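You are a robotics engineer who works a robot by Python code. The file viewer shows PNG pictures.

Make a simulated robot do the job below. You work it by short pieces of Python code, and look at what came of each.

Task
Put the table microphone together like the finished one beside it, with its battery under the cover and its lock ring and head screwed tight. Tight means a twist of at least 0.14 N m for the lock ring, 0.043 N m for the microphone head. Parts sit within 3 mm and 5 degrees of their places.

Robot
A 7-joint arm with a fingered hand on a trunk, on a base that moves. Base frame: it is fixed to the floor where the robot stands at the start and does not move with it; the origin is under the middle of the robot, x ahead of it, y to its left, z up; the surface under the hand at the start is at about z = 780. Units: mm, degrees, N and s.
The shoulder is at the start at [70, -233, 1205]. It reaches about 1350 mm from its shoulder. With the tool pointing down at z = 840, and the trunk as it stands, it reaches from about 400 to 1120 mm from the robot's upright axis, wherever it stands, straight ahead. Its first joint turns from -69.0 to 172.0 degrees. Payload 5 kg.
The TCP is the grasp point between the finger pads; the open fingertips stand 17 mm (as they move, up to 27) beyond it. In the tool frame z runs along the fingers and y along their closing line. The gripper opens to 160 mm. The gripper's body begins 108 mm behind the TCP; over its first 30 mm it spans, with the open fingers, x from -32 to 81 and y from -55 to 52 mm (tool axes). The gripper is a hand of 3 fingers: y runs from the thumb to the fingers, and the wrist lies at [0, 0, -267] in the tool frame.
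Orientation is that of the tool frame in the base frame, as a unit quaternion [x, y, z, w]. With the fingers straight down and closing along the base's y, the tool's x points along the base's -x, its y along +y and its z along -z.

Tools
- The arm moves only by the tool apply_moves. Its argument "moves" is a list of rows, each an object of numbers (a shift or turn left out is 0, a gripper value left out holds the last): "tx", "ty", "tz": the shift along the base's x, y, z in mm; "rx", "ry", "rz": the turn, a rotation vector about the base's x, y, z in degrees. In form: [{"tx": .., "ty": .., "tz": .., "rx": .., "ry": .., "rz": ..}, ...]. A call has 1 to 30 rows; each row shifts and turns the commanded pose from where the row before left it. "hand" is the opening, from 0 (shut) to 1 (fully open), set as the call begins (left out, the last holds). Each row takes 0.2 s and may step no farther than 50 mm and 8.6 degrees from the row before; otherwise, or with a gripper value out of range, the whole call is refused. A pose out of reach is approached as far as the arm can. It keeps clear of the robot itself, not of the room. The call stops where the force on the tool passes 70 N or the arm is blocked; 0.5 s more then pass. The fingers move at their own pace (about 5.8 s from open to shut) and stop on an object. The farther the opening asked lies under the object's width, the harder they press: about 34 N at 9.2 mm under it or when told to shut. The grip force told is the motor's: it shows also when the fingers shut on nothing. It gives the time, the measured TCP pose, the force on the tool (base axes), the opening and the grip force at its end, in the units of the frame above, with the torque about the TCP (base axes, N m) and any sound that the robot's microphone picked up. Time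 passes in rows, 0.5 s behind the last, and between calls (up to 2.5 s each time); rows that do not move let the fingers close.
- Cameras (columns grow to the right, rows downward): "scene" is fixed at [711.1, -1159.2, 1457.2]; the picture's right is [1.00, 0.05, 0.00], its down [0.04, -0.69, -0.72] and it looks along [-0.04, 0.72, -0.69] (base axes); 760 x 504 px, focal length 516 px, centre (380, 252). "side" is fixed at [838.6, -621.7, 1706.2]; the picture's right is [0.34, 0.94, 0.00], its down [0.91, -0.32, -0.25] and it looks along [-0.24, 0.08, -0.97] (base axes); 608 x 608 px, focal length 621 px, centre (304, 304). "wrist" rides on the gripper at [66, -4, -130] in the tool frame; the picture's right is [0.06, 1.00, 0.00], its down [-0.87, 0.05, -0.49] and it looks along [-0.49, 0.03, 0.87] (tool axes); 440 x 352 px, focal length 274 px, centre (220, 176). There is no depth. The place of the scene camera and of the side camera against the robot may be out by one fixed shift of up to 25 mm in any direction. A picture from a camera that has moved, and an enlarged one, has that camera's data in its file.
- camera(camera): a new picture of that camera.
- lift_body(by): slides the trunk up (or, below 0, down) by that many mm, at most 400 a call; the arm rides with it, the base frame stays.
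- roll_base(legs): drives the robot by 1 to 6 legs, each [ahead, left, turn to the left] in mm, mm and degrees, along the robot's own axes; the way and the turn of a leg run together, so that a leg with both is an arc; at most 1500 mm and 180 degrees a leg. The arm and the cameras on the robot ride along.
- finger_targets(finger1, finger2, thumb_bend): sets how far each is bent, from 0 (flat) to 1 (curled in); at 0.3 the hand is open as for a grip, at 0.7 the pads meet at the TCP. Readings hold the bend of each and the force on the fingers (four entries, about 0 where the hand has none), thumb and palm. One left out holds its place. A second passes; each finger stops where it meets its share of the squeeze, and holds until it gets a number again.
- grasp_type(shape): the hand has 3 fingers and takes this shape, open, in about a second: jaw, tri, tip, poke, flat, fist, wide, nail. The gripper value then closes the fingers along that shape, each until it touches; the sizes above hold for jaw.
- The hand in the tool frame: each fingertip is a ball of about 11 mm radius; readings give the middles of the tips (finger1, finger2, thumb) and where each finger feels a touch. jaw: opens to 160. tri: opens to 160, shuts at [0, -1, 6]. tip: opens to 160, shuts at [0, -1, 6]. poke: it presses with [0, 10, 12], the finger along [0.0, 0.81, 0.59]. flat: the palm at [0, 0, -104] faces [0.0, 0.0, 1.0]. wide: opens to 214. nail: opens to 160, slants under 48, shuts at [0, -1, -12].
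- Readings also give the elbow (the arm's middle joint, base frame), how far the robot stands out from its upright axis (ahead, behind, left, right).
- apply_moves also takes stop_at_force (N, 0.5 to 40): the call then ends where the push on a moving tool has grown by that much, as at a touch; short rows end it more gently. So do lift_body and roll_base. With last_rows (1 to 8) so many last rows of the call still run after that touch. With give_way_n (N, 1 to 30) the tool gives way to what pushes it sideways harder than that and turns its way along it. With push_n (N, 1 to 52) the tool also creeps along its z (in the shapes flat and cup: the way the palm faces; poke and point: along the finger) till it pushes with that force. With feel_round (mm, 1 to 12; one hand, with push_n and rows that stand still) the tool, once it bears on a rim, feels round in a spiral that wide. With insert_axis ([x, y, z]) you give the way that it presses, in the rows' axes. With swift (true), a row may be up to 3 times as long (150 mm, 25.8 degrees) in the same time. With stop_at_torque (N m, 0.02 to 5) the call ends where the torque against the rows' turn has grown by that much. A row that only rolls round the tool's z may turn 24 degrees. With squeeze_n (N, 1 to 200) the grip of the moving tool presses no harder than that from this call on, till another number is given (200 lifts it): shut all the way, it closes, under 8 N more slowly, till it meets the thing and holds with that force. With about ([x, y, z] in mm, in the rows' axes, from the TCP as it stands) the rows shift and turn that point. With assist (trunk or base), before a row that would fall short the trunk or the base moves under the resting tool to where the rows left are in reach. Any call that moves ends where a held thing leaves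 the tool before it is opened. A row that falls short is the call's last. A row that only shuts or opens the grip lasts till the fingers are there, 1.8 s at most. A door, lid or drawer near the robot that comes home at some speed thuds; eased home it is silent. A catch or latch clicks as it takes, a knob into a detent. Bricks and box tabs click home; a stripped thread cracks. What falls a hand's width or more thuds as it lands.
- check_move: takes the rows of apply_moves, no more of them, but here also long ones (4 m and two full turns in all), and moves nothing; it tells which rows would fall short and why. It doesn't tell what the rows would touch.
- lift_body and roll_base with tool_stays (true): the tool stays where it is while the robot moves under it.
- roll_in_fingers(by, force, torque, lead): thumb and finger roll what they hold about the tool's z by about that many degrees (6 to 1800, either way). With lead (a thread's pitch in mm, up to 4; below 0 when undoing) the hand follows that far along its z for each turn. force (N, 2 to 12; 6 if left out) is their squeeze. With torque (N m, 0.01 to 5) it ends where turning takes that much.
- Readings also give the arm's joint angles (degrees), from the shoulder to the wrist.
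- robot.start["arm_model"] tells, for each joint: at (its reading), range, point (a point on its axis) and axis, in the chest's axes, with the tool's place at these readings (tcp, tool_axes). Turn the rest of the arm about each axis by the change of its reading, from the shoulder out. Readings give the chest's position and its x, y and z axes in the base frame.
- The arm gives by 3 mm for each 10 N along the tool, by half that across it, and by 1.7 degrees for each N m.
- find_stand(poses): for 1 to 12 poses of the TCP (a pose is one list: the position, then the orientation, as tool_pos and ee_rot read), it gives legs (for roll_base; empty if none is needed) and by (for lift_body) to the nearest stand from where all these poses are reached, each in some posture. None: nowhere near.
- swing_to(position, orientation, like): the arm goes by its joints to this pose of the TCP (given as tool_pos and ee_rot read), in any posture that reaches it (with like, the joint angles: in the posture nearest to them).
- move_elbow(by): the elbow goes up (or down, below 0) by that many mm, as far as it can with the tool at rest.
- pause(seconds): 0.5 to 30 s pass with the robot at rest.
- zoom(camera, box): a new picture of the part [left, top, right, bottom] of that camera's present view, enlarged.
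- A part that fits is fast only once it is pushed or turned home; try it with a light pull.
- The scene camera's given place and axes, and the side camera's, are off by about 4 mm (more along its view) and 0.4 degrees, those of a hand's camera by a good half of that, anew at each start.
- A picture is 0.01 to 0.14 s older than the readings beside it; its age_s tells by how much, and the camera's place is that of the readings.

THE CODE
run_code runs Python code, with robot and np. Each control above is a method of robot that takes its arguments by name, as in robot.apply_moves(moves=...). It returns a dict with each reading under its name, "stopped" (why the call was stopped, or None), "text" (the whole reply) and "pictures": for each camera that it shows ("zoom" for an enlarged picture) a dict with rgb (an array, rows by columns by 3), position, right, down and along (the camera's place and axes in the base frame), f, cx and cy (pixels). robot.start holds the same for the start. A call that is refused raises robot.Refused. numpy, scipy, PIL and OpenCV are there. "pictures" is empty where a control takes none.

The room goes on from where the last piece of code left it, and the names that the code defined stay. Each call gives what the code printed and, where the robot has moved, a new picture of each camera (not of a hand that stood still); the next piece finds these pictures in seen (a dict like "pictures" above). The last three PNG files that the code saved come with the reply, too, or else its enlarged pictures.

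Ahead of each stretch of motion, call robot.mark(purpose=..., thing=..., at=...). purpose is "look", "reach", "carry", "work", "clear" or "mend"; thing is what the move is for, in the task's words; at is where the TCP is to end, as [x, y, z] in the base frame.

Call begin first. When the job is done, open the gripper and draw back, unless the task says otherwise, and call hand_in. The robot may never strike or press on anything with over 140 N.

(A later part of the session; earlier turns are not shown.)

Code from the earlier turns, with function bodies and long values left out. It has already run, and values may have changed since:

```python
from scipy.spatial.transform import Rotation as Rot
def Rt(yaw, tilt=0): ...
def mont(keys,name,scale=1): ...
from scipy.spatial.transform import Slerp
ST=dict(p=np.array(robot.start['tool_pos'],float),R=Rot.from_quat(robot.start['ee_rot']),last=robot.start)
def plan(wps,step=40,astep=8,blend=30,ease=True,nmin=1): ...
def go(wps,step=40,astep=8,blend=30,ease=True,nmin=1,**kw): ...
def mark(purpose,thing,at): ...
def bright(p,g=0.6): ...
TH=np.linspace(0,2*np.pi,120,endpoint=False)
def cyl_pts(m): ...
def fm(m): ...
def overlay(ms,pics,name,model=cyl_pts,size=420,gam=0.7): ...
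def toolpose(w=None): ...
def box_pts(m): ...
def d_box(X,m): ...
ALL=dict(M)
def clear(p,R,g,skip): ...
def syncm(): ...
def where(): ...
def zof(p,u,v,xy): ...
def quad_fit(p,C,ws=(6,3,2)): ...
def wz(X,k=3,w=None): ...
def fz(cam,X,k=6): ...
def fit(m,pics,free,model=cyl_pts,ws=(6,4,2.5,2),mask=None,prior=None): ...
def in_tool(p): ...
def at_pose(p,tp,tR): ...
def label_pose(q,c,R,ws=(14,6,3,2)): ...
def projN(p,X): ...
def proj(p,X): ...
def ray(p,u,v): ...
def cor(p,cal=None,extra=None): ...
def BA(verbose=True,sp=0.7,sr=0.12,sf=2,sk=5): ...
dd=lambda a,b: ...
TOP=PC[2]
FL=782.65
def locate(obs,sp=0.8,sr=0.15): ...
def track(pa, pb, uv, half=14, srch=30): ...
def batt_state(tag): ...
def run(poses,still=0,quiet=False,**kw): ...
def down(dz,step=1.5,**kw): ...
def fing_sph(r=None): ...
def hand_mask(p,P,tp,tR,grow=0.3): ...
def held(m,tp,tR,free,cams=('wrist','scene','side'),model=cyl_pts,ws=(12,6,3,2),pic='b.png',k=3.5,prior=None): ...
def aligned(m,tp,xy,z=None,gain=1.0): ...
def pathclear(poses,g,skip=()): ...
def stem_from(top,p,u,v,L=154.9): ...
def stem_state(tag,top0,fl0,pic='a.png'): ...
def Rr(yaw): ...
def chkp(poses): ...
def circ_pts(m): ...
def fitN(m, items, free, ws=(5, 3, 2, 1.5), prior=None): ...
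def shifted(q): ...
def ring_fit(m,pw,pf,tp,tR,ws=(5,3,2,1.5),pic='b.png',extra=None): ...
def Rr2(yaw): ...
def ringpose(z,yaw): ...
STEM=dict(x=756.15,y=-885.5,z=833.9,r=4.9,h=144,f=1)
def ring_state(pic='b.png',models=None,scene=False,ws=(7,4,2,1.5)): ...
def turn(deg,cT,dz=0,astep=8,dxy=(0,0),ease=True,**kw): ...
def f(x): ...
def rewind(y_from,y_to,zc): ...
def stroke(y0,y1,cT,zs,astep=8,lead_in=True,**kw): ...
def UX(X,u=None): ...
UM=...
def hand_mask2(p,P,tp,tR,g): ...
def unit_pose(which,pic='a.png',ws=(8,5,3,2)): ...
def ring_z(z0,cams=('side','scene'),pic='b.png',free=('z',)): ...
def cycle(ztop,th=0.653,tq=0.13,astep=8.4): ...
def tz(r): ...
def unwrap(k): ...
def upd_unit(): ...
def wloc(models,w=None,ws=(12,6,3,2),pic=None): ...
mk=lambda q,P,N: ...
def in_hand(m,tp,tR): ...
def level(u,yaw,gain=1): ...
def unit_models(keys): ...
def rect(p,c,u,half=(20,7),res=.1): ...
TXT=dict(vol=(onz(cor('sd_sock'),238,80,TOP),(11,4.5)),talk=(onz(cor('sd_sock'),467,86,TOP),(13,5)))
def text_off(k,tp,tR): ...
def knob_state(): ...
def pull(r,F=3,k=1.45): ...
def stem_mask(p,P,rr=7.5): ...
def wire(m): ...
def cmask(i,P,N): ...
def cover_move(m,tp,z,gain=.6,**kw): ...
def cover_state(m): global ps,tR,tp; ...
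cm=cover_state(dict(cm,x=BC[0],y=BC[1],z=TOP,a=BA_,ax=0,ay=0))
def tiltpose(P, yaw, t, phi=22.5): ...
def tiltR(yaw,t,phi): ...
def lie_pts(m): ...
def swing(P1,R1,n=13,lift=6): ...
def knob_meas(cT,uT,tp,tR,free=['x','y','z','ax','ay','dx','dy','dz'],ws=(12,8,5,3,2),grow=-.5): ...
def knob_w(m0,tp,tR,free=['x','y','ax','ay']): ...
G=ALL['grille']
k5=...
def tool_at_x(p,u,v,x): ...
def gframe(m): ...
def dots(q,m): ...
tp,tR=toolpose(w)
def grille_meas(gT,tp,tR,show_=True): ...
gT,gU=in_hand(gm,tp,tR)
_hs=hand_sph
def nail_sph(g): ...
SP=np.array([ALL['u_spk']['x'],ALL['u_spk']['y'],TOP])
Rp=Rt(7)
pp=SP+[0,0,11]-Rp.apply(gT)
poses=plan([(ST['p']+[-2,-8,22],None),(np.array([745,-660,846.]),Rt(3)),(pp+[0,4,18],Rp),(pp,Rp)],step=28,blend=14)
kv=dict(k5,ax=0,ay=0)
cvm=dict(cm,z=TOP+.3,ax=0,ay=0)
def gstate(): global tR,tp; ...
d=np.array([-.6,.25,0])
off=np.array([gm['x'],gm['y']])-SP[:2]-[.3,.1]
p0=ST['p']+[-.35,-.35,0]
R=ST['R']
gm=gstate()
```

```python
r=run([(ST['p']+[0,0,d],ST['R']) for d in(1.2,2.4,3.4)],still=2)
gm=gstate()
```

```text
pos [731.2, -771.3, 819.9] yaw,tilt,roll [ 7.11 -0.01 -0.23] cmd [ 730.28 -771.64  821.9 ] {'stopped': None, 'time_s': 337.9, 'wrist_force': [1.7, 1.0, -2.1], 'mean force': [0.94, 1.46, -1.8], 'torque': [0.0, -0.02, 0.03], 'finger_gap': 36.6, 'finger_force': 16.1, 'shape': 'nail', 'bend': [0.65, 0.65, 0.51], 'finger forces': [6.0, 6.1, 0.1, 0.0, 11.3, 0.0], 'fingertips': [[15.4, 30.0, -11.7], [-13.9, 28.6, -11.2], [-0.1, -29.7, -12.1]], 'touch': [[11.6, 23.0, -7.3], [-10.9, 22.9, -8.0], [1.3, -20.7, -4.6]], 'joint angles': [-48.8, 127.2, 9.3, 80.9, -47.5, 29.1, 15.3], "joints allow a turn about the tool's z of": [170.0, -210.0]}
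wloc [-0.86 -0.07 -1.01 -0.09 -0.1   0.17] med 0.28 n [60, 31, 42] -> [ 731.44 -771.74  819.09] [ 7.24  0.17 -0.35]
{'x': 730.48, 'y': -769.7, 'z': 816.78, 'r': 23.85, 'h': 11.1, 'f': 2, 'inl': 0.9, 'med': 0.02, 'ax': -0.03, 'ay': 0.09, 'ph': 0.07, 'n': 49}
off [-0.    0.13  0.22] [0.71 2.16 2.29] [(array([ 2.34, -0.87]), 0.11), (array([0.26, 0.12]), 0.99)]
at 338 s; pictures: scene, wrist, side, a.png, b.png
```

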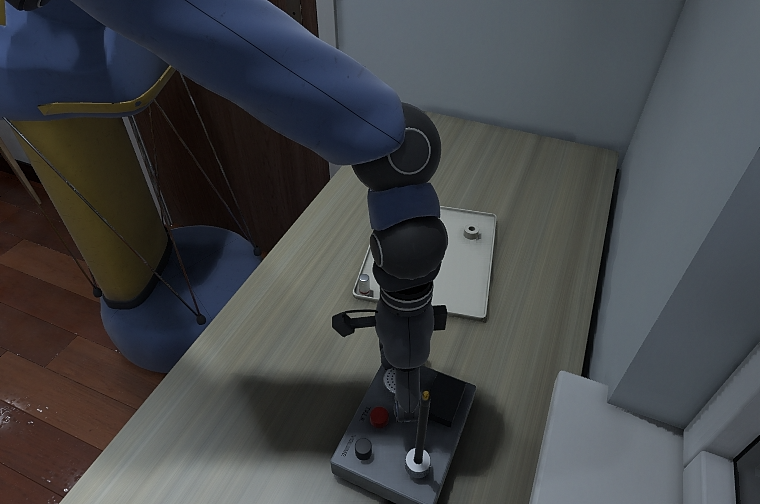

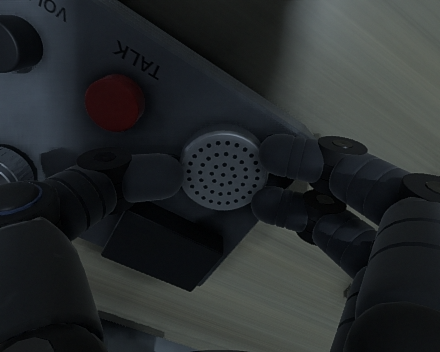

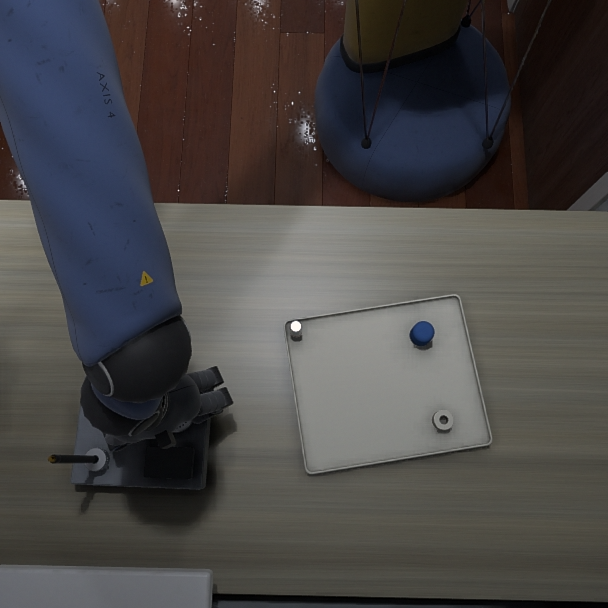

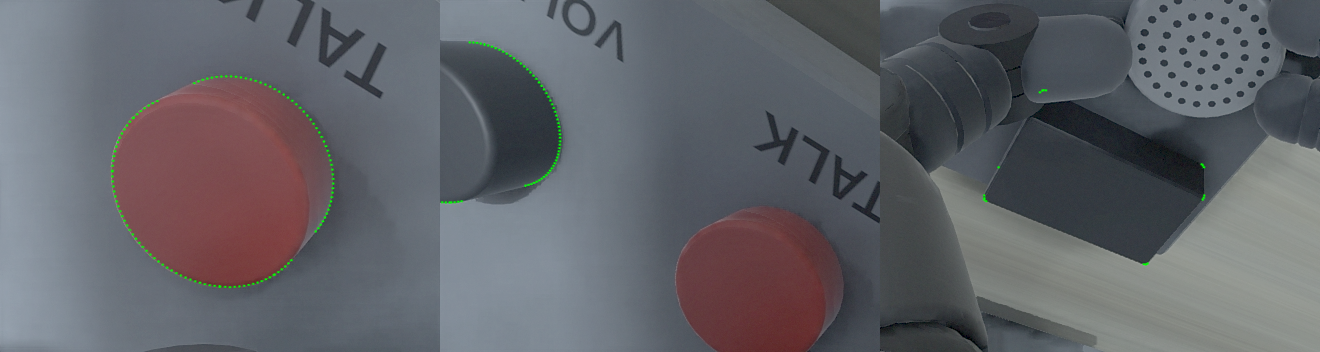

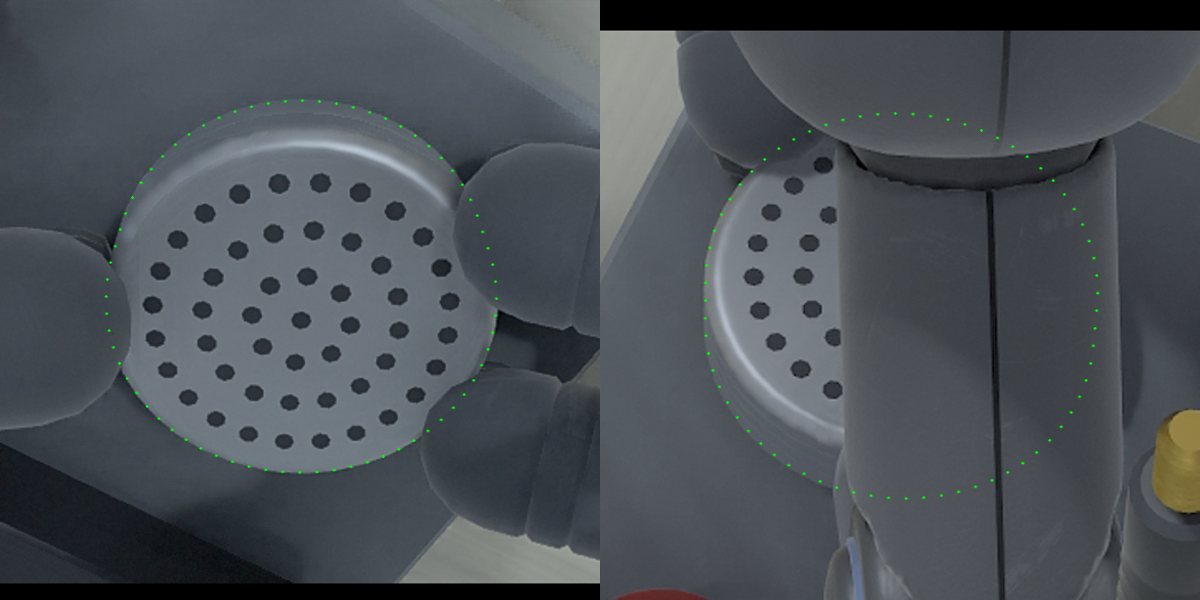

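```python
mark('clear','speaker grille',[722,-735,862])
r=run([(ST['p']+[0,.5,0],ST['R'])],still=1,hand=47/160)
ALL['u_spk']=dict(G,x=SP[0],y=SP[1],z=TOP)
H=held(ALL['head'],tp,tR,['x','y'],cams=('scene','side'),ws=(8,5,3,2));print(fm(STEM),[ (k,UM[k].min(0),UM[k].max(0)) for k in('tip',)])
mont([bright(cor(fz('scene',[H['x'],H['y'],800],16)),.7),bright(cor(fz('scene',[561,-1045,1000],6)),.6),bright(cor(fz('scene',[753.6,-886.3,984],16)),.6)],'a.png',.8)
```

```text
pos [732.2, -771.8, 820.4] yaw,tilt,roll [ 7.   -0.01 -0.23] cmd [ 730.28 -771.14  821.9 ] {'stopped': None, 'time_s': 339.3, 'wrist_force': [-0.4, -0.4, 0.1], 'torque': [0.02, -0.02, 0.01], 'finger_gap': 48.0, 'finger_force': 0.0, 'shape': 'nail', 'bend': [0.63, 0.62, 0.47], 'finger forces': [0.0, 0.0, 0.1, 0.0, 0.0, 0.0], 'fingertips': [[15.2, 33.7, -11.6], [-14.9, 34.3, -10.9], [-0.4, -35.3, -13.8]], 'joint angles': [-48.6, 127.1, 9.2, 81.0, -47.6, 29.1, 15.3], "joints allow a turn about the tool's z of": [170.0, -210.0]}
held {'x': 665.59, 'y': -572.74, 'z': 782.22, 'r': 8.99, 'h': 36.24, 'f': 2, 'inl': 0.93, 'med': 0.22}
{'x': 756.15, 'y': -885.5, 'z': 833.9, 'r': 4.9, 'h': 147, 'f': 1} [('tip', array([ 754.25, -888.01,  989.3 ]), array([ 758.53, -883.73,  989.3 ]))]
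at 339 s; pictures: scene, wrist, side, b.png, a.png
```

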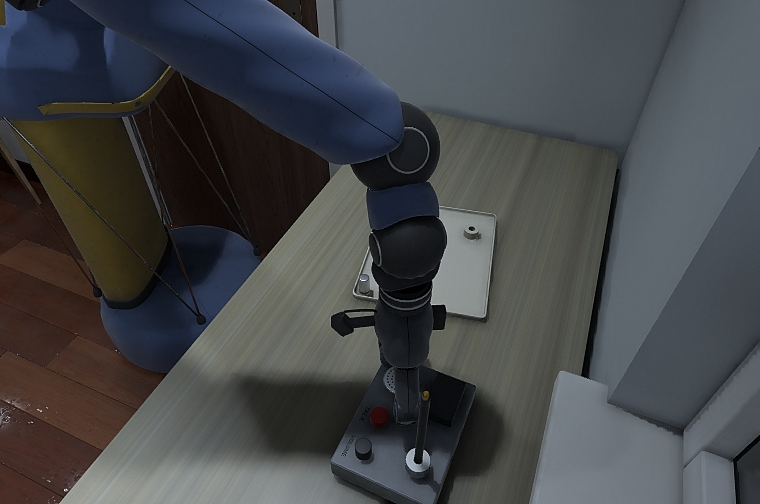

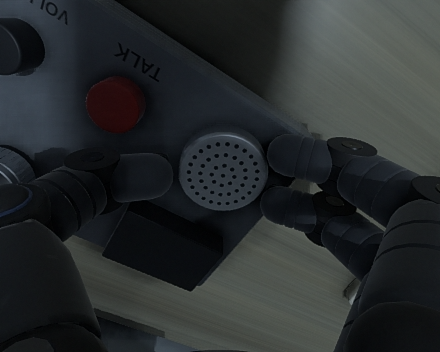

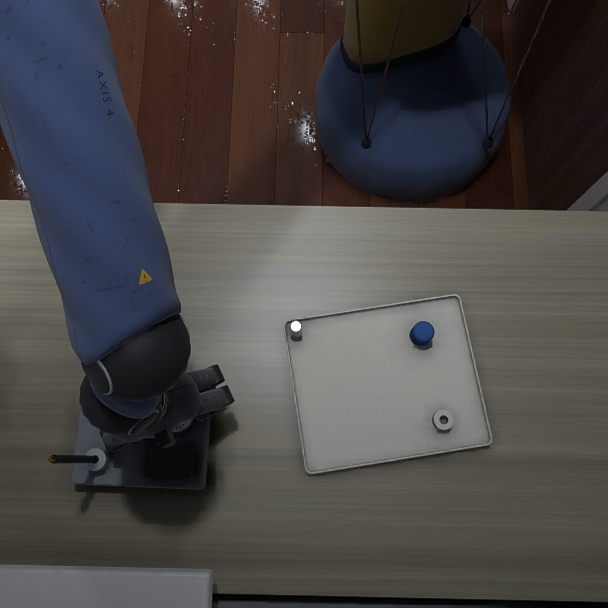

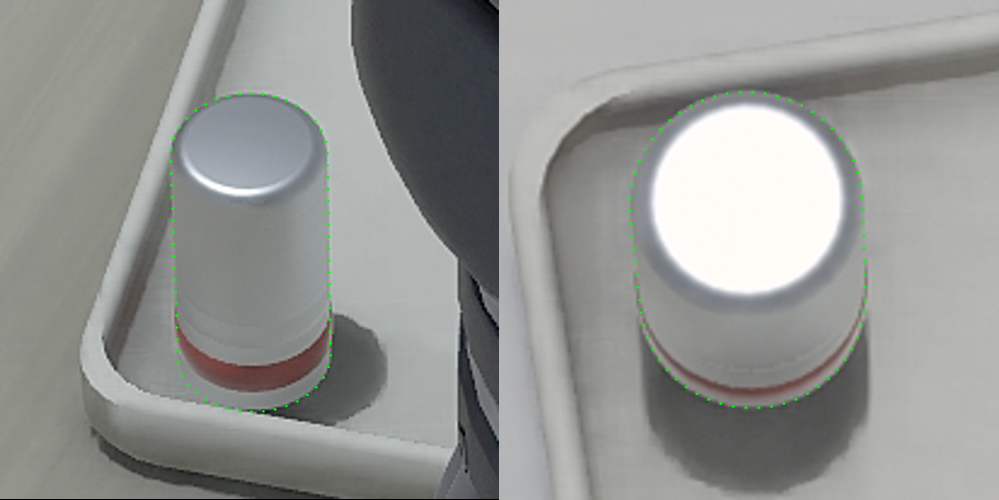

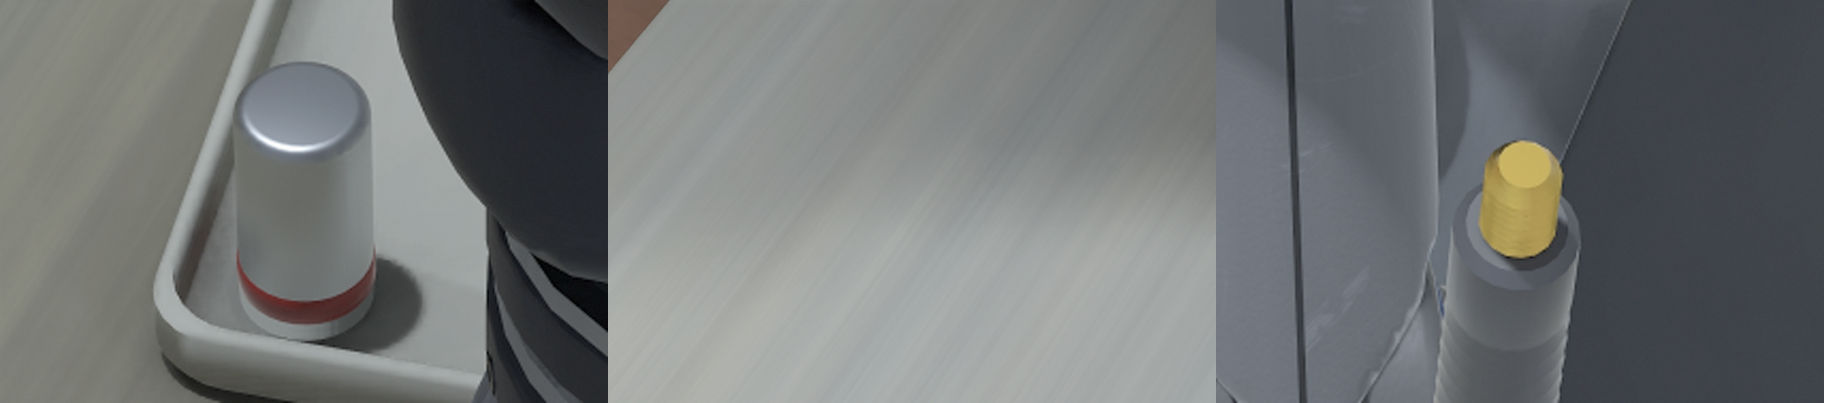

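```python
ST['p']=np.array([731.7,-771.5,820.2])
r=go([(ST['p']+[0,0,24],None),(np.array([720,-735,872.]),None)],step=20,blend=10,quiet=True)
hand_sph=_hs
HP=np.array([H['x'],H['y'],FL]);Rh=Rt(25);hT=np.array([0,3.0,31.3]);ph=HP-Rh.apply(hT)
mark('reach','microphone head',ph)
r=robot.grasp_type(shape='tip');ST['last']=r
poses=plan([(ph+[4,-14,55],Rh),(ph+[0,0,34],Rh)],step=19,blend=14);print(len(poses),pathclear(poses,100),clear(ph,Rh,32,()))
r=run(poses,hand=32/160,squeeze_n=12)
tp,tR=wloc([cyl_pts(H)],pic='a.png');print(tR.inv().apply(HP-tp))
```

```text
12 [(27, 'u_spk'), (27, 'u_spk'), (27, 'u_spk'), (27, 'u_spk'), (34, 'u_spk'), (37, 'head'), (35, 'head'), (36, 'head'), (41, 'head'), (44, 'head'), (44, 'head'), (42, 'rim0')] (8, 'head')
pos [663.6, -574.5, 846.6] yaw,tilt,roll [25.07 -0.07 -0.34] cmd [ 666.86 -575.45  847.95] {'stopped': None, 'time_s': 344.7, 'wrist_force': [0.8, 0.6, 0.1], 'torque': [0.0, 0.01, 0.0], 'finger_gap': 32.6, 'finger_force': 0.0, 'shape': 'tip', 'bend': [0.63, 0.63, 0.61], 'finger forces': [0.0, 0.0, 0.0, 0.0, 0.0, 0.0], 'fingertips': [[14.8, 24.7, 5.3], [-15.3, 25.2, 6.1], [0.0, -29.3, 4.9]], 'joint angles': [-38.5, 128.8, 10.6, 108.0, -48.8, 17.6, 17.0], "joints allow a turn about the tool's z of": [160.0, -200.0]}
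wloc [-0.53  0.41  0.06  0.02  0.07  0.  ] med 0.17 n [49] -> [ 664.03 -574.48  847.17] [25.13  0.07 -0.3 ]
[-2.08  1.26 64.52]
at 345 s; pictures: scene, wrist, side, a.png
```

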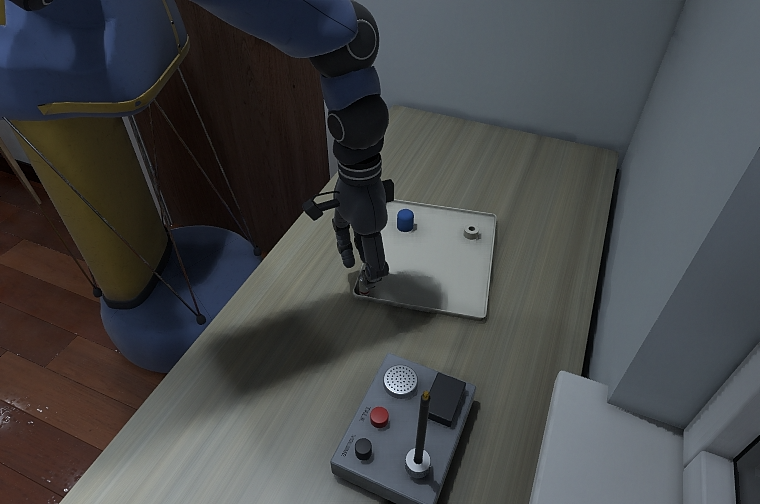

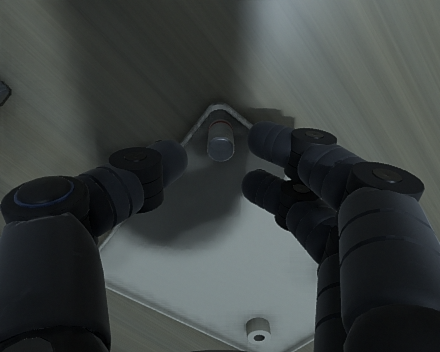

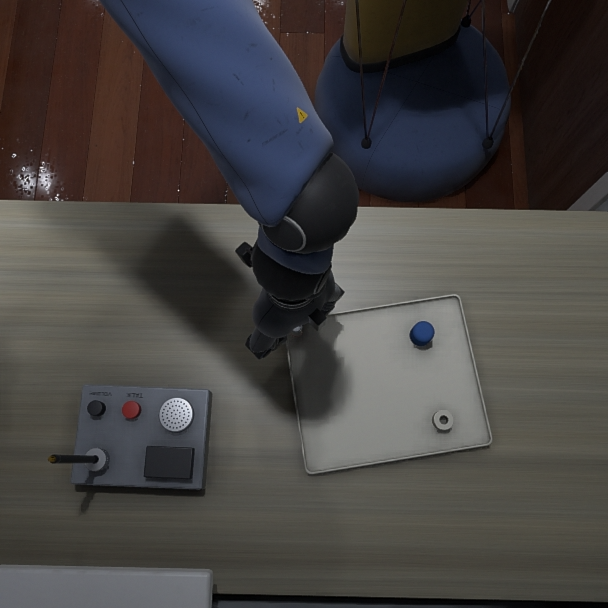

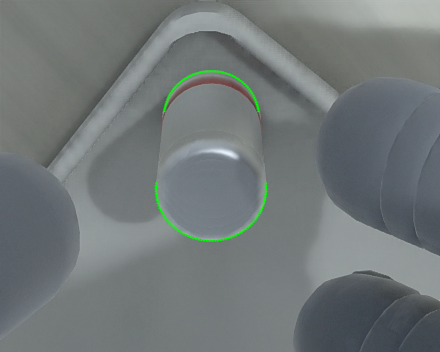

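```python
hT=np.array([0,2.4,29.5]);Rn=Rh*tR.inv()*ST['R'];Rn=Slerp([0,1],Rot.concatenate([ST['R'],Rn]))(.6)
p=ST['p']+(HP-Rh.apply(hT)-tp)
r=go([(p,Rn)],step=12,hand=22/160)
tp,tR=wloc([cyl_pts(H)],pic='a.png');print(tR.inv().apply(HP-tp))
```

```text
pos [668.5, -576.0, 813.0] yaw,tilt,roll [25.07 -0.25 -0.06] cmd [ 669.44 -575.88  812.93] {'stopped': None, 'time_s': 346.1, 'wrist_force': [-0.7, 0.4, -0.3], 'torque': [-0.02, 0.02, -0.02], 'finger_gap': 21.5, 'finger_force': 0.0, 'shape': 'tip', 'bend': [0.65, 0.64, 0.64], 'finger forces': [0.1, 0.0, 0.0, 0.0, 0.0, 0.0], 'fingertips': [[15.0, 21.6, 5.2], [-14.6, 21.7, 7.2], [-0.2, -23.2, 4.3]], 'joint angles': [-42.6, 128.8, 11.2, 106.7, -46.7, 16.0, 17.0], "joints allow a turn about the tool's z of": [160.0, -200.0]}
wloc [-0.94 -0.11 -0.85  0.04  0.05  0.  ] med 0.11 n [50] -> [ 667.95 -576.09  812.37] [25.12  0.03 -0.1 ]
[ 0.73  4.09 29.72]
at 346 s; pictures: scene, wrist, side, a.png
```

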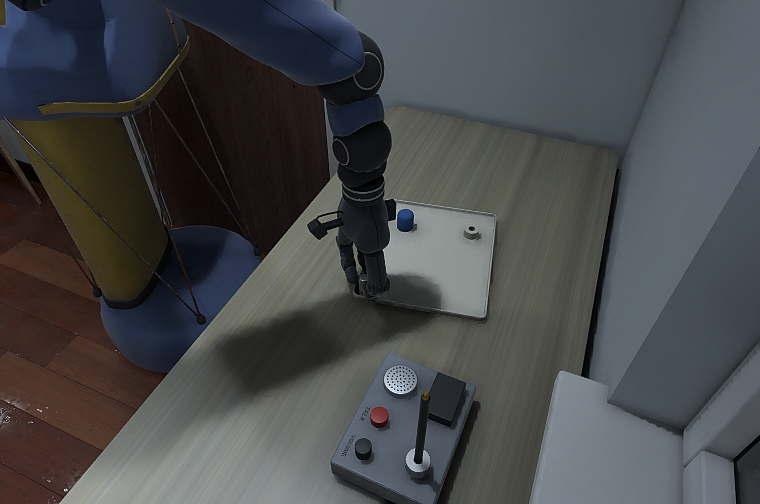

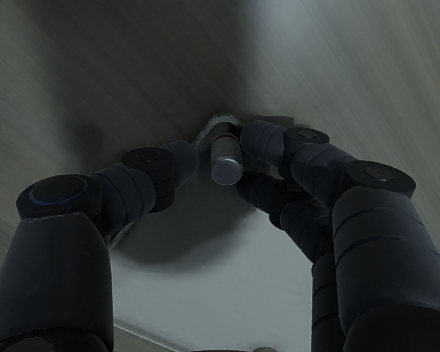

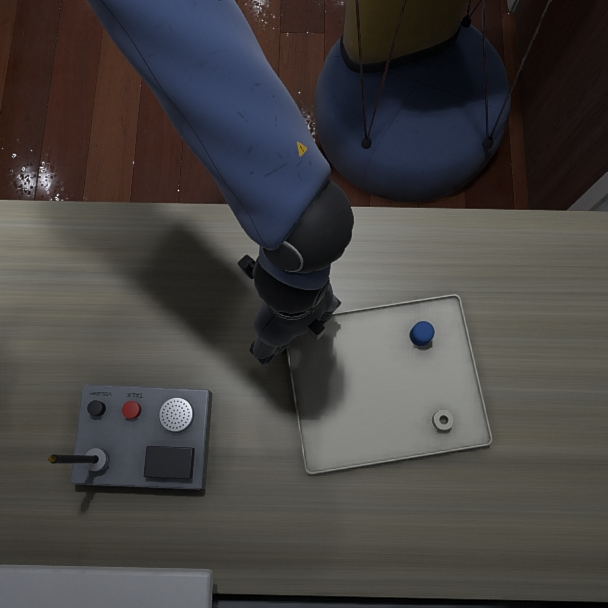

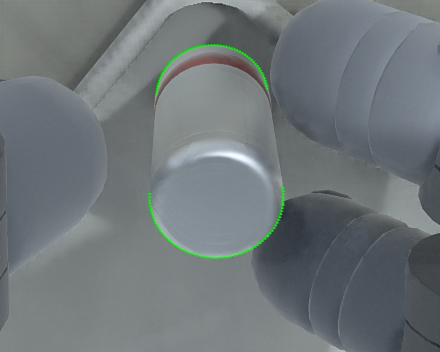

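```python
ALL.pop('head',None)
r=run([(ST['p']+ST['R'].apply([.7,1.0,0]),ST['R'])],still=5,hand=0,squeeze_n=8)
hm=held(dict(H,z=FL-.3,ax=0,ay=0),*toolpose(),['x','y','ax','ay'],cams=('wrist',),ws=(12,8,5,3,2))
```

```text
pos [667.4, -575.0, 812.5] yaw,tilt,roll [25.07 -0.25 -0.06] cmd [ 668.38 -575.27  812.93] {'stopped': None, 'time_s': 347.5, 'wrist_force': [0.2, 0.5, 0.0], 'mean force': [0.01, 0.05, 0.29], 'torque': [0.03, 0.02, -0.01], 'finger_gap': 6.2, 'finger_force': 5.5, 'shape': 'tip', 'bend': [0.69, 0.69, 0.68], 'finger forces': [2.7, 2.6, 0.0, 0.1, 4.8, 0.1], 'fingertips': [[14.4, 12.7, 5.9], [-15.1, 13.5, 5.8], [0.4, -15.4, 4.7]], 'touch': [[8.3, 8.5, 6.0], [-8.2, 8.0, 5.5], [-0.1, -5.4, 4.7]], 'joint angles': [-42.5, 128.8, 11.3, 106.8, -46.7, 16.0, 17.0], "joints allow a turn about the tool's z of": [160.0, -200.0]}
held {'x': 659.48, 'y': -574.01, 'z': 782.35, 'r': 8.99, 'h': 36.24, 'f': 2, 'inl': 0.32, 'med': 0.45, 'ax': 19.22, 'ay': 11.62}
at 348 s; pictures: scene, wrist, side, b.png
```

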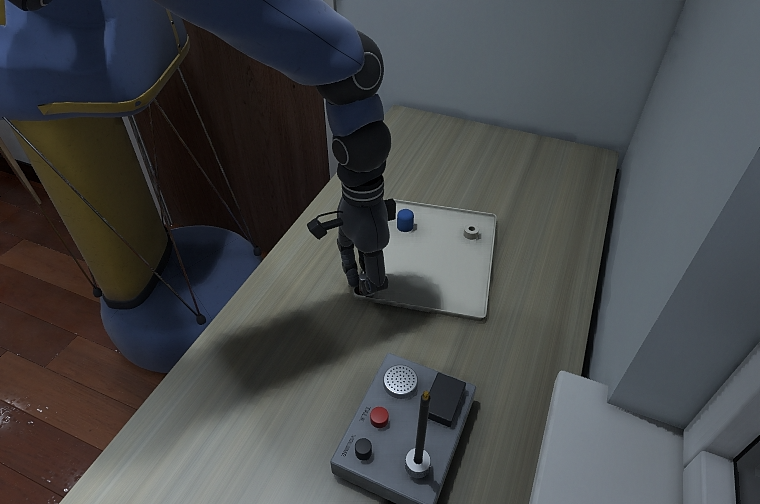

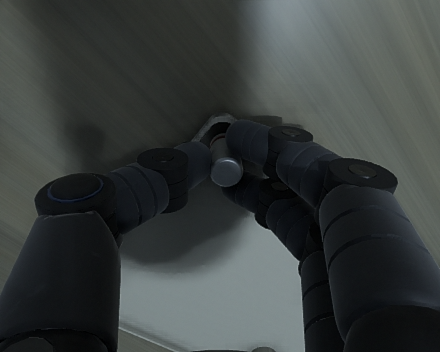

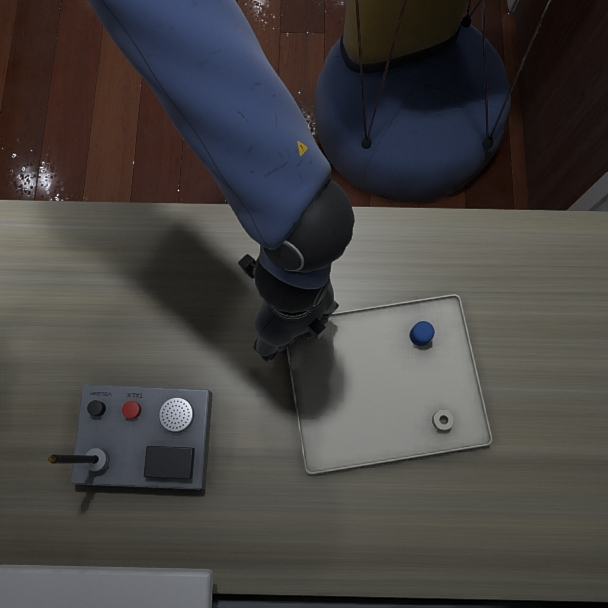

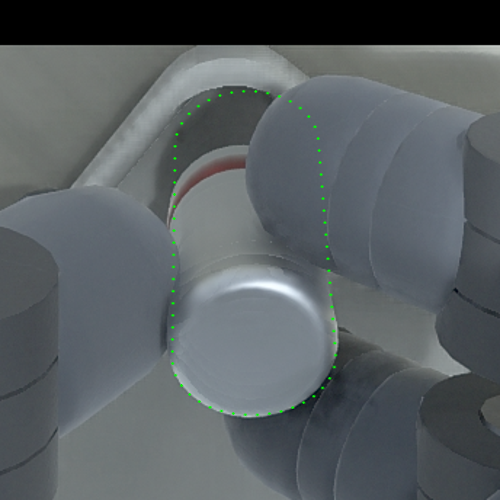

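```python
T0=UX(UM['tip']).mean(0)
tipc=lambda m:np.array([m['x'],m['y'],m['z']])+m['r']*np.c_[np.cos(TH),np.sin(TH),0*TH]
pq=[cor(fz('scene',T0,20)),cor(fz('side',T0,20))]
tm=fit(dict(x=T0[0],y=T0[1],z=T0[2],r=2.1),pq,['x','y','z','r'],model=tipc,ws=(8,5,3));print(T0,fm(tm));overlay(tm,pq,'c.png',model=tipc,size=300)
TIP=np.array([tm['x'],tm['y'],tm['z']])
Rp=Rt(38);hT=np.array([0,3,30.]);pp=TIP+[0,0,8]-Rp.apply(hT)
poses=plan([(ST['p']+[0,0,34],None),(pp+[-16,55,32],Rt(35)),(pp+[0,0,20],Rp),(pp,Rp)],step=32,blend=16);print(len(poses),pathclear(poses,8),chkp(poses))
mark('carry','microphone head',pp-[0,0,10])
r=run(poses)
tp,tR=toolpose();c=TIP+[0,0,16]
mont([bright(wz(c,3),.6),bright(cor(fz('scene',c,8)),.6),bright(cor(fz('side',c,8)),.6)],'a.png')
```

```text
[ 753.82 -886.69  989.3 ] {'x': 753.59, 'y': -886.44, 'z': 989.66, 'r': 2.04, 'inl': 0.81, 'med': 0.27}
17 [(19, 'rim0'), (41, 'rim0'), (61, 'rim3'), (80, 'rim3'), (90, 'unit'), (96, 'unit'), (106, 'u_spk'), (107, 'u_stem'), (90, 'u_stem'), (79, 'u_stem'), (73, 'u_stem'), (65, 'u_stem'), (60, 'u_stem'), (50, 'u_stem'), (43, 'u_stem'), (31, 'u_stem'), (24, 'u_stem')] every row is in reach
pos [753.3, -887.6, 1027.6] yaw,tilt,roll [37.92 -0.11  0.04] cmd [ 755.44 -888.8  1027.66] {'stopped': None, 'time_s': 351.3, 'wrist_force': [0.9, -0.6, 0.2], 'torque': [-0.02, 0.03, 0.01], 'finger_gap': 5.6, 'finger_force': 7.7, 'shape': 'tip', 'bend': [0.69, 0.69, 0.68], 'finger forces': [3.4, 3.5, 0.0, 0.1, 6.9, 0.0], 'fingertips': [[14.4, 12.7, 5.9], [-14.6, 12.3, 5.6], [-0.2, -15.1, 4.0]], 'touch': [[7.6, 7.7, 5.5], [-8.3, 8.2, 6.1], [-0.1, -5.0, 5.0]], 'joint angles': [-42.6, 137.3, -5.7, 61.1, -49.2, 54.9, -27.7], "joints allow a turn about the tool's z of": [220.0, -180.0]}
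at 351 s; pictures: scene, wrist, side, c.png, a.png
```

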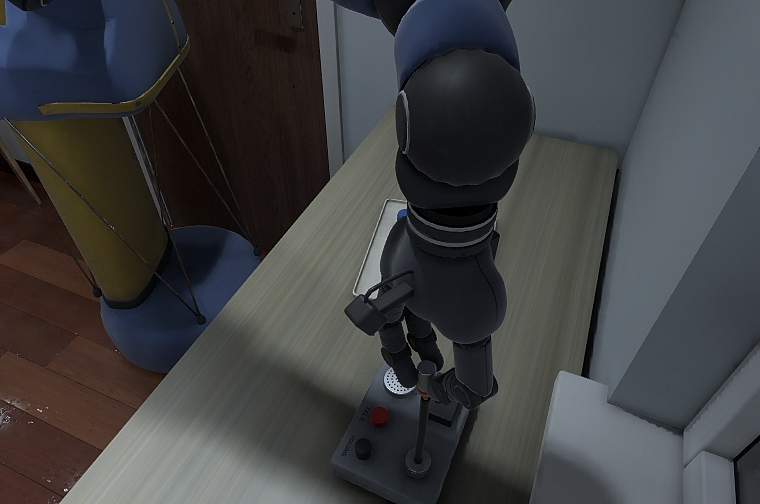

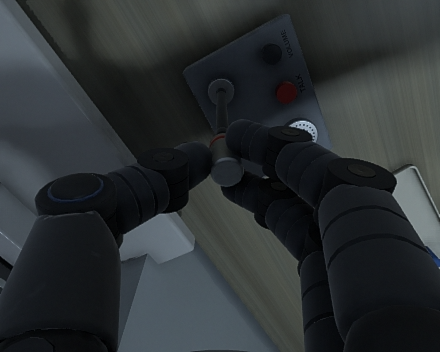

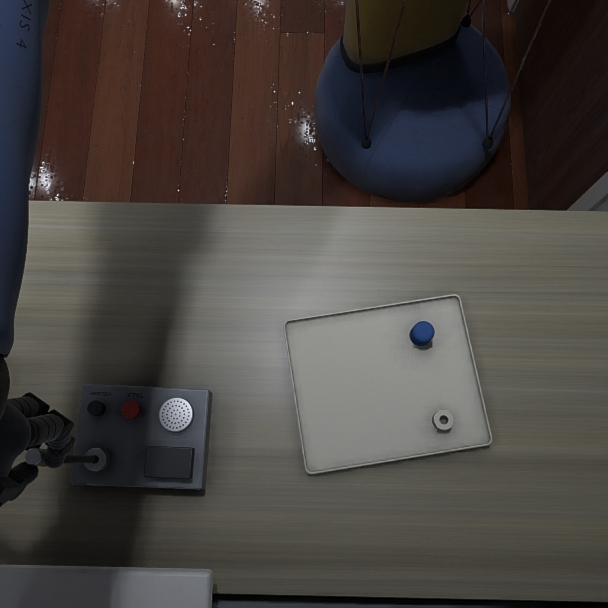

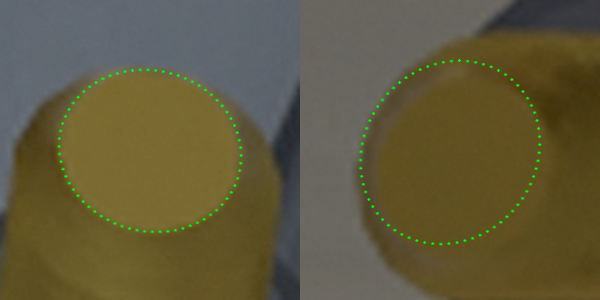

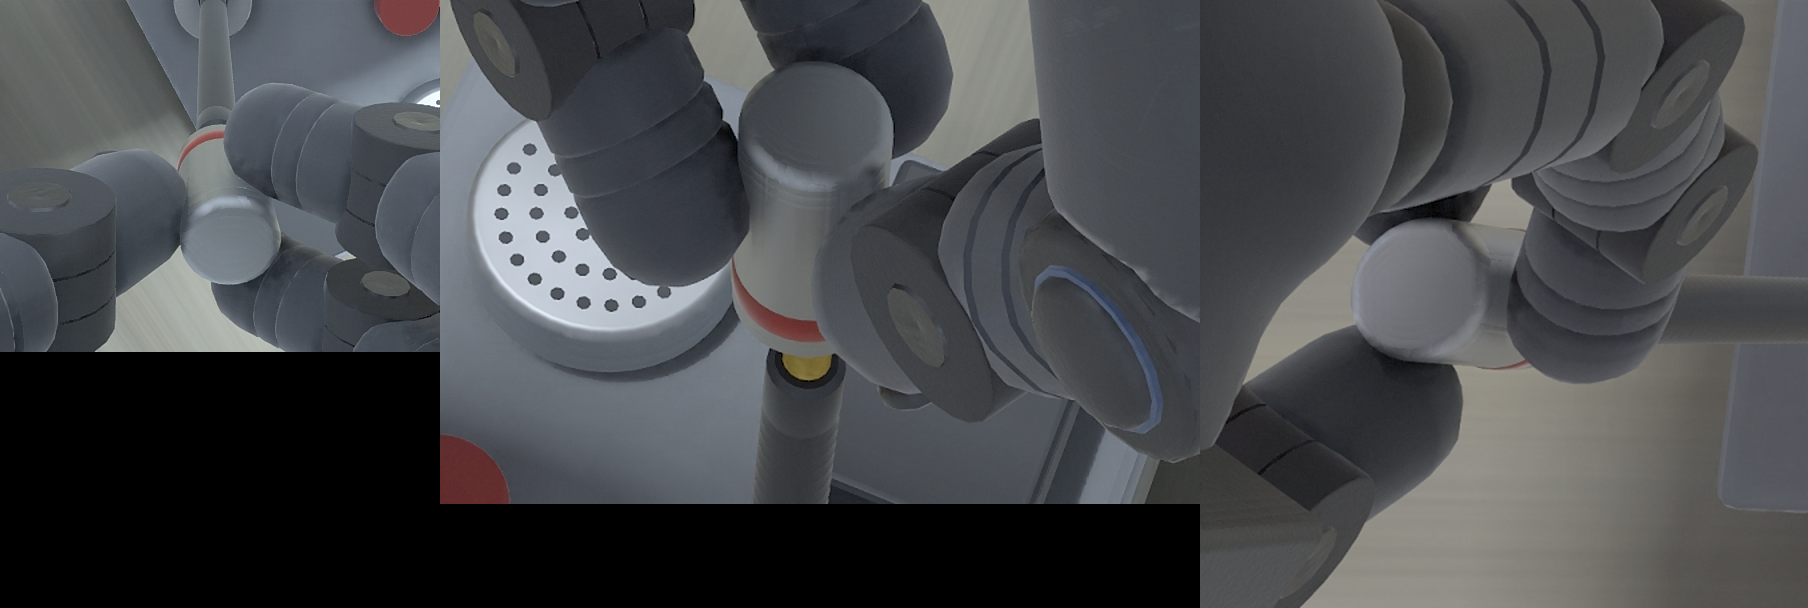

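```python
H=dict(H,h=36.0,r=9.0)
def part_meas(M0,cT,uT,tp,tR,ws=(14,9,5,3,2),free=['x','y','z','ax','ay','dx','dy','dz'],k=(3.6,9,9),grow=.2,m0=None):
    if m0 is None: c=tp+tR.apply(cT);u=tR.apply(uT);m0=dict(M0,x=c[0],y=c[1],z=c[2],ax=np.degrees(u[0]),ay=np.degrees(u[1]))
    cc=cyl_pts(m0).mean(0)*[1,1,0]+[0,0,m0['z']+m0['h']*.45];pw=at_pose(wz(cc,k[0]),tp,tR);p1=cor(fz('scene',cc,k[1]));p2=cor(fz('side',cc,k[2]));sw=shifted(pw)
    mk=lambda q,P,N:hand_mask(q,P,tp,tR,grow)
    S=hand_sph(10)[45:];XS=tR.apply(S[:,:3])+tp
    def mk2(q,P,N):
        D=np.array([ray(q,*u)[1] for u in P]);return mk(q,P,N)*((np.linalg.norm(np.cross(D[:,None],(XS-q['position'])[None]),axis=2)-S[:,3]).min(1)>-3)
    items=[(sw,cyl_pts,mk),(p1,cyl_pts,mk2),(p2,cyl_pts,mk2)];pr=dict(dx=(0,1),dy=(0,1),dz=(0,1))
    m=fitN(m0,items,['x','y','z','dx','dy','dz'],ws[:2],prior=pr);m=fitN(m,items,free,ws[1:],prior=pr)
    overlay(m,[sw(m),p1,p2],'b.png',size=560,gam=.55);print(fm(m),'off',np.array([m['x'],m['y'],m['z']])-TIP);return m
tp=(tp+np.array(r['tool_pos']))/2
hm=part_meas(H,hT,np.array([0,0,-1.]),tp,tR);hT,hU=in_hand(hm,tp,tR);print(hT,np.degrees(hU[:2]))
```

```text
{'x': 752.38, 'y': -886.25, 'z': 999.34, 'r': 9.0, 'h': 36.0, 'f': 2, 'inl': 0.93, 'med': 0.42, 'ax': 1.48, 'ay': 1.32, 'dx': 1.03, 'dy': -1.19, 'dz': 1.85} off [-1.21  0.19  9.68]
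[ 0.79  4.17 30.35] [-1.96  0.15]
at 351 s; pictures: b.png
```

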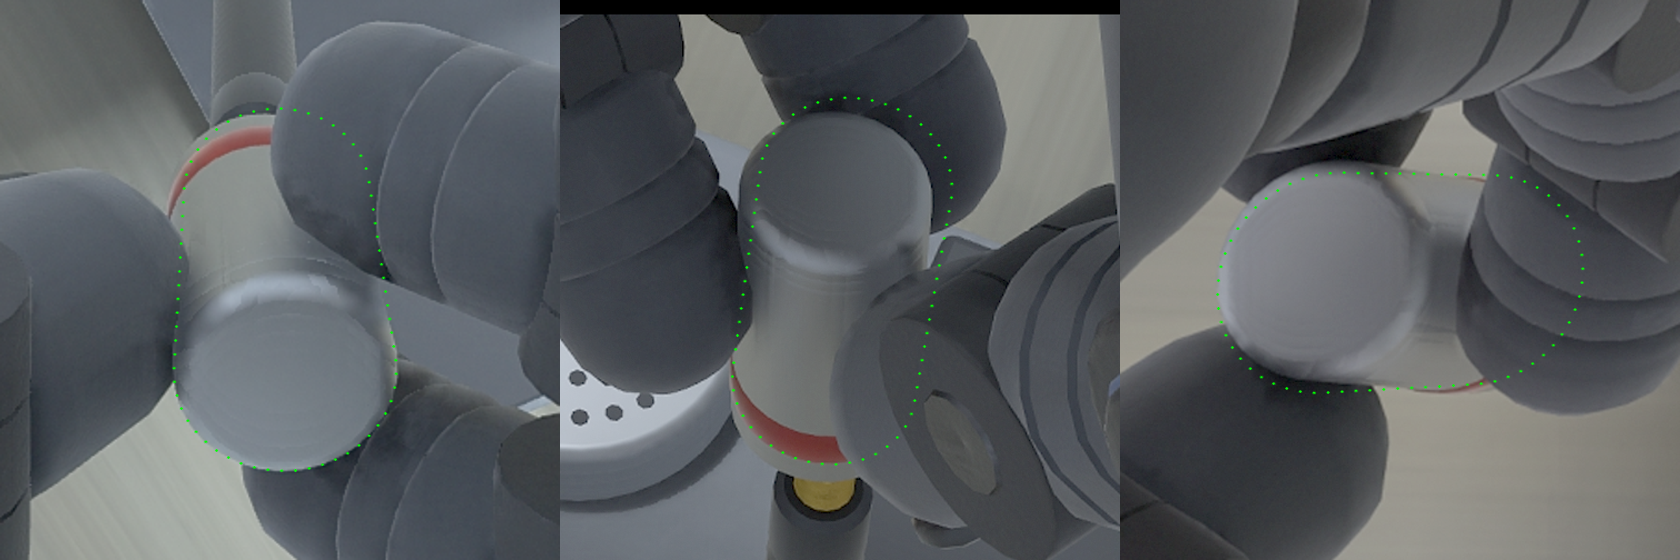

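```python
def part_fit(m0,tp,tR,ws=(8,5,3,2),**kw): return part_meas(None,None,None,tp,tR,ws=(ws[0],)+tuple(ws),m0=m0,**kw)
hm2=part_fit(dict(hm,x=752.6,y=-886.6,z=997.6,ax=-2.3,ay=1.6,dx=0,dy=0,dz=0),tp,tR,ws=(10,6,4,3,2),grow=-.8)
hm2=part_fit(hm2,tp,tR,ws=(6,4,3,2),grow=-.8)
```

```text
{'x': 752.31, 'y': -887.72, 'z': 998.16, 'r': 9.0, 'h': 36.0, 'f': 2, 'inl': 0.93, 'med': 0.37, 'ax': -0.26, 'ay': 3.43, 'dx': -0.57, 'dy': -2.32, 'dz': 1.98} off [-1.29 -1.28  8.5 ]
{'x': 752.29, 'y': -887.73, 'z': 998.2, 'r': 9.0, 'h': 36.0, 'f': 2, 'inl': 0.93, 'med': 0.31, 'ax': -0.19, 'ay': 3.55, 'dx': -0.67, 'dy': -2.38, 'dz': 2.27} off [-1.3  -1.29  8.54]
at 351 s; pictures: b.png
```

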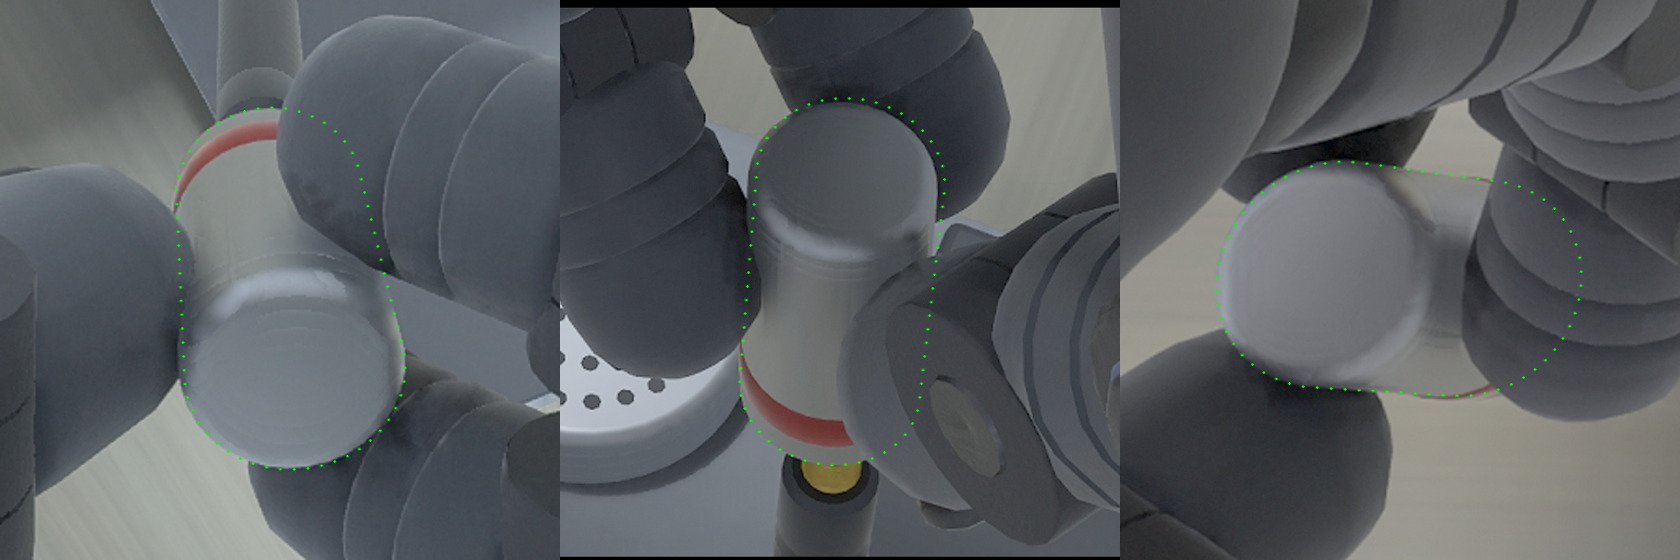

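```python
FR=['x','y','z','ax','ay','dx','dy','dz']
for _ in range(3): hm2=part_fit(hm2,tp,tR,ws=(6,4,3,2),grow=-.8,free=FR+['r','h','f'])
print(in_hand(hm2,tp,tR))
```

```text
{'x': 752.24, 'y': -887.78, 'z': 998.11, 'r': 8.95, 'h': 34.28, 'f': -0.29, 'inl': 0.93, 'med': 0.27, 'ax': 0.37, 'ay': 3.89, 'dx': -1.08, 'dy': -2.83, 'dz': 3.89} off [-1.35 -1.34  8.45]
{'x': 752.27, 'y': -887.73, 'z': 998.09, 'r': 8.98, 'h': 34.18, 'f': -0.33, 'inl': 0.93, 'med': 0.28, 'ax': 0.4, 'ay': 3.82, 'dx': -1.09, 'dy': -2.88, 'dz': 4.03} off [-1.33 -1.29  8.43]
{'x': 752.28, 'y': -887.85, 'z': 998.09, 'r': 8.95, 'h': 34.23, 'f': -0.38, 'inl': 0.93, 'med': 0.29, 'ax': 0.41, 'ay': 4.15, 'dx': -1.32, 'dy': -3.05, 'dz': 4.69} off [-1.31 -1.41  8.43]
(array([-1.15,  2.98, 34.44]), array([-0.05,  0.05, -1.  ]))
at 351 s; pictures: b.png
```

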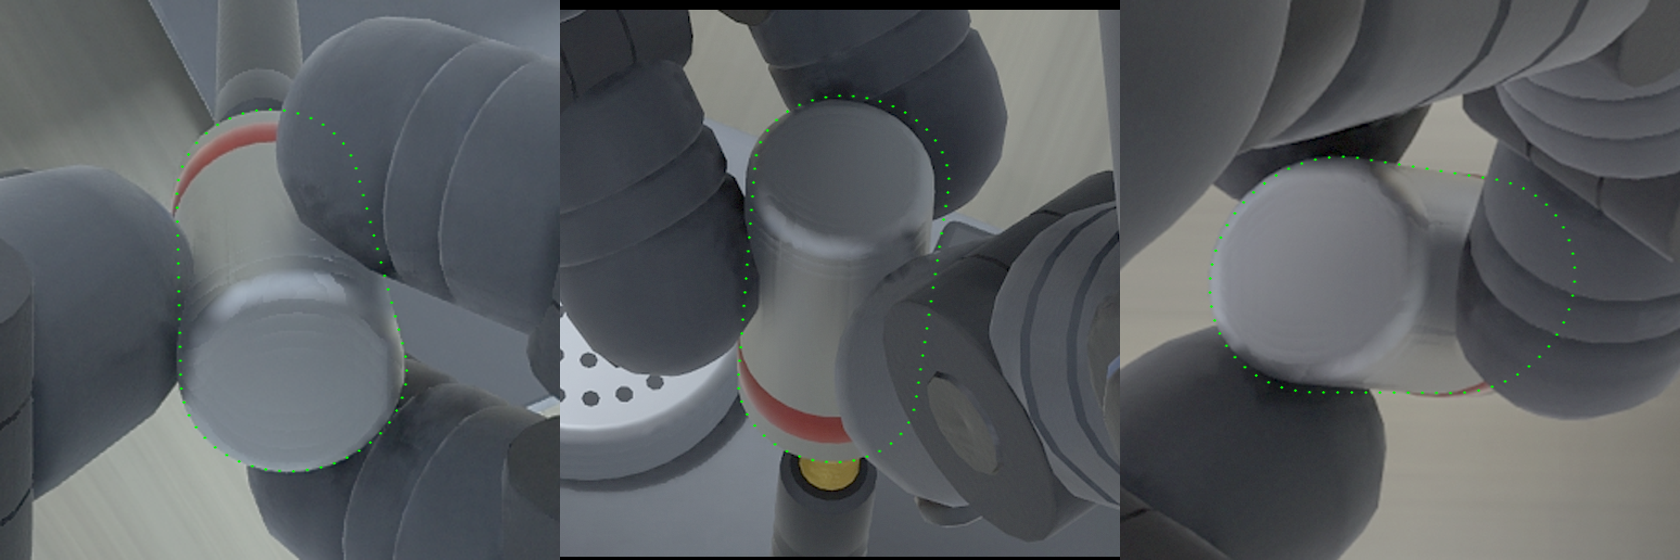

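```python
def head_fit(m0,tp,tR,ws=(8,5,3,2),free=FR):
    cc=np.array([m0['x'],m0['y'],m0['z']+16]);pw=at_pose(wz(cc,3.6),tp,tR);p1=cor(fz('scene',cc,9));p2=cor(fz('side',cc,9));sw=shifted(pw)
    def uvn(P): return (P-P.min(0))/np.ptp(P,axis=0)
    def mw(q,P,N): u=uvn(P);return (u[:,1]>.62)|((u[:,1]<.28)&(u[:,0]<.4))
    def m1_(q,P,N): u=uvn(P);return (u[:,1]<.4)|((u[:,1]>.72)&(u[:,0]<.52))
    def m2_(q,P,N): u=uvn(P);return (u[:,0]<.66)
    m=fitN(m0,[(sw,cyl_pts,mw),(p1,cyl_pts,m1_),(p2,cyl_pts,m2_)],free,ws,prior=dict(dx=(0,1),dy=(0,1),dz=(0,.3)))
    overlay(m,[sw(m),p1,p2],'b.png',size=560,gam=.55);print(fm(m),'off',np.array([m['x'],m['y'],m['z']])-TIP);return m
hm=dict(H,x=752.4,y=-887.5,z=998,ax=-.7,ay=3,r=8.8,dx=0,dy=-1,dz=.3)
for _ in range(3): hm=head_fit(hm,tp,tR,free=FR+['r','h'])
hT,hU=in_hand(hm,tp,tR);print(hT,np.degrees(hU[:2]))
```

```text
{'x': 752.35, 'y': -887.87, 'z': 998.48, 'r': 9.03, 'h': 35.06, 'f': 2, 'inl': 0.93, 'med': 0.28, 'ax': -0.74, 'ay': 3.33, 'dx': -0.24, 'dy': -1.77, 'dz': 0.14} off [-1.24 -1.43  8.82]
{'x': 752.32, 'y': -887.93, 'z': 998.58, 'r': 9.02, 'h': 34.87, 'f': 2, 'inl': 0.93, 'med': 0.22, 'ax': -0.73, 'ay': 3.4, 'dx': -0.24, 'dy': -1.8, 'dz': 0.04} off [-1.27 -1.49  8.92]
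{'x': 752.37, 'y': -887.88, 'z': 998.48, 'r': 9.05, 'h': 34.88, 'f': 2, 'inl': 0.93, 'med': 0.23, 'ax': -0.79, 'ay': 3.3, 'dx': -0.21, 'dy': -1.78, 'dz': -0.01} off [-1.22 -1.44  8.82]
[ 0.46  2.6  29.35] [-1.4  3.1]
at 351 s; pictures: b.png
```

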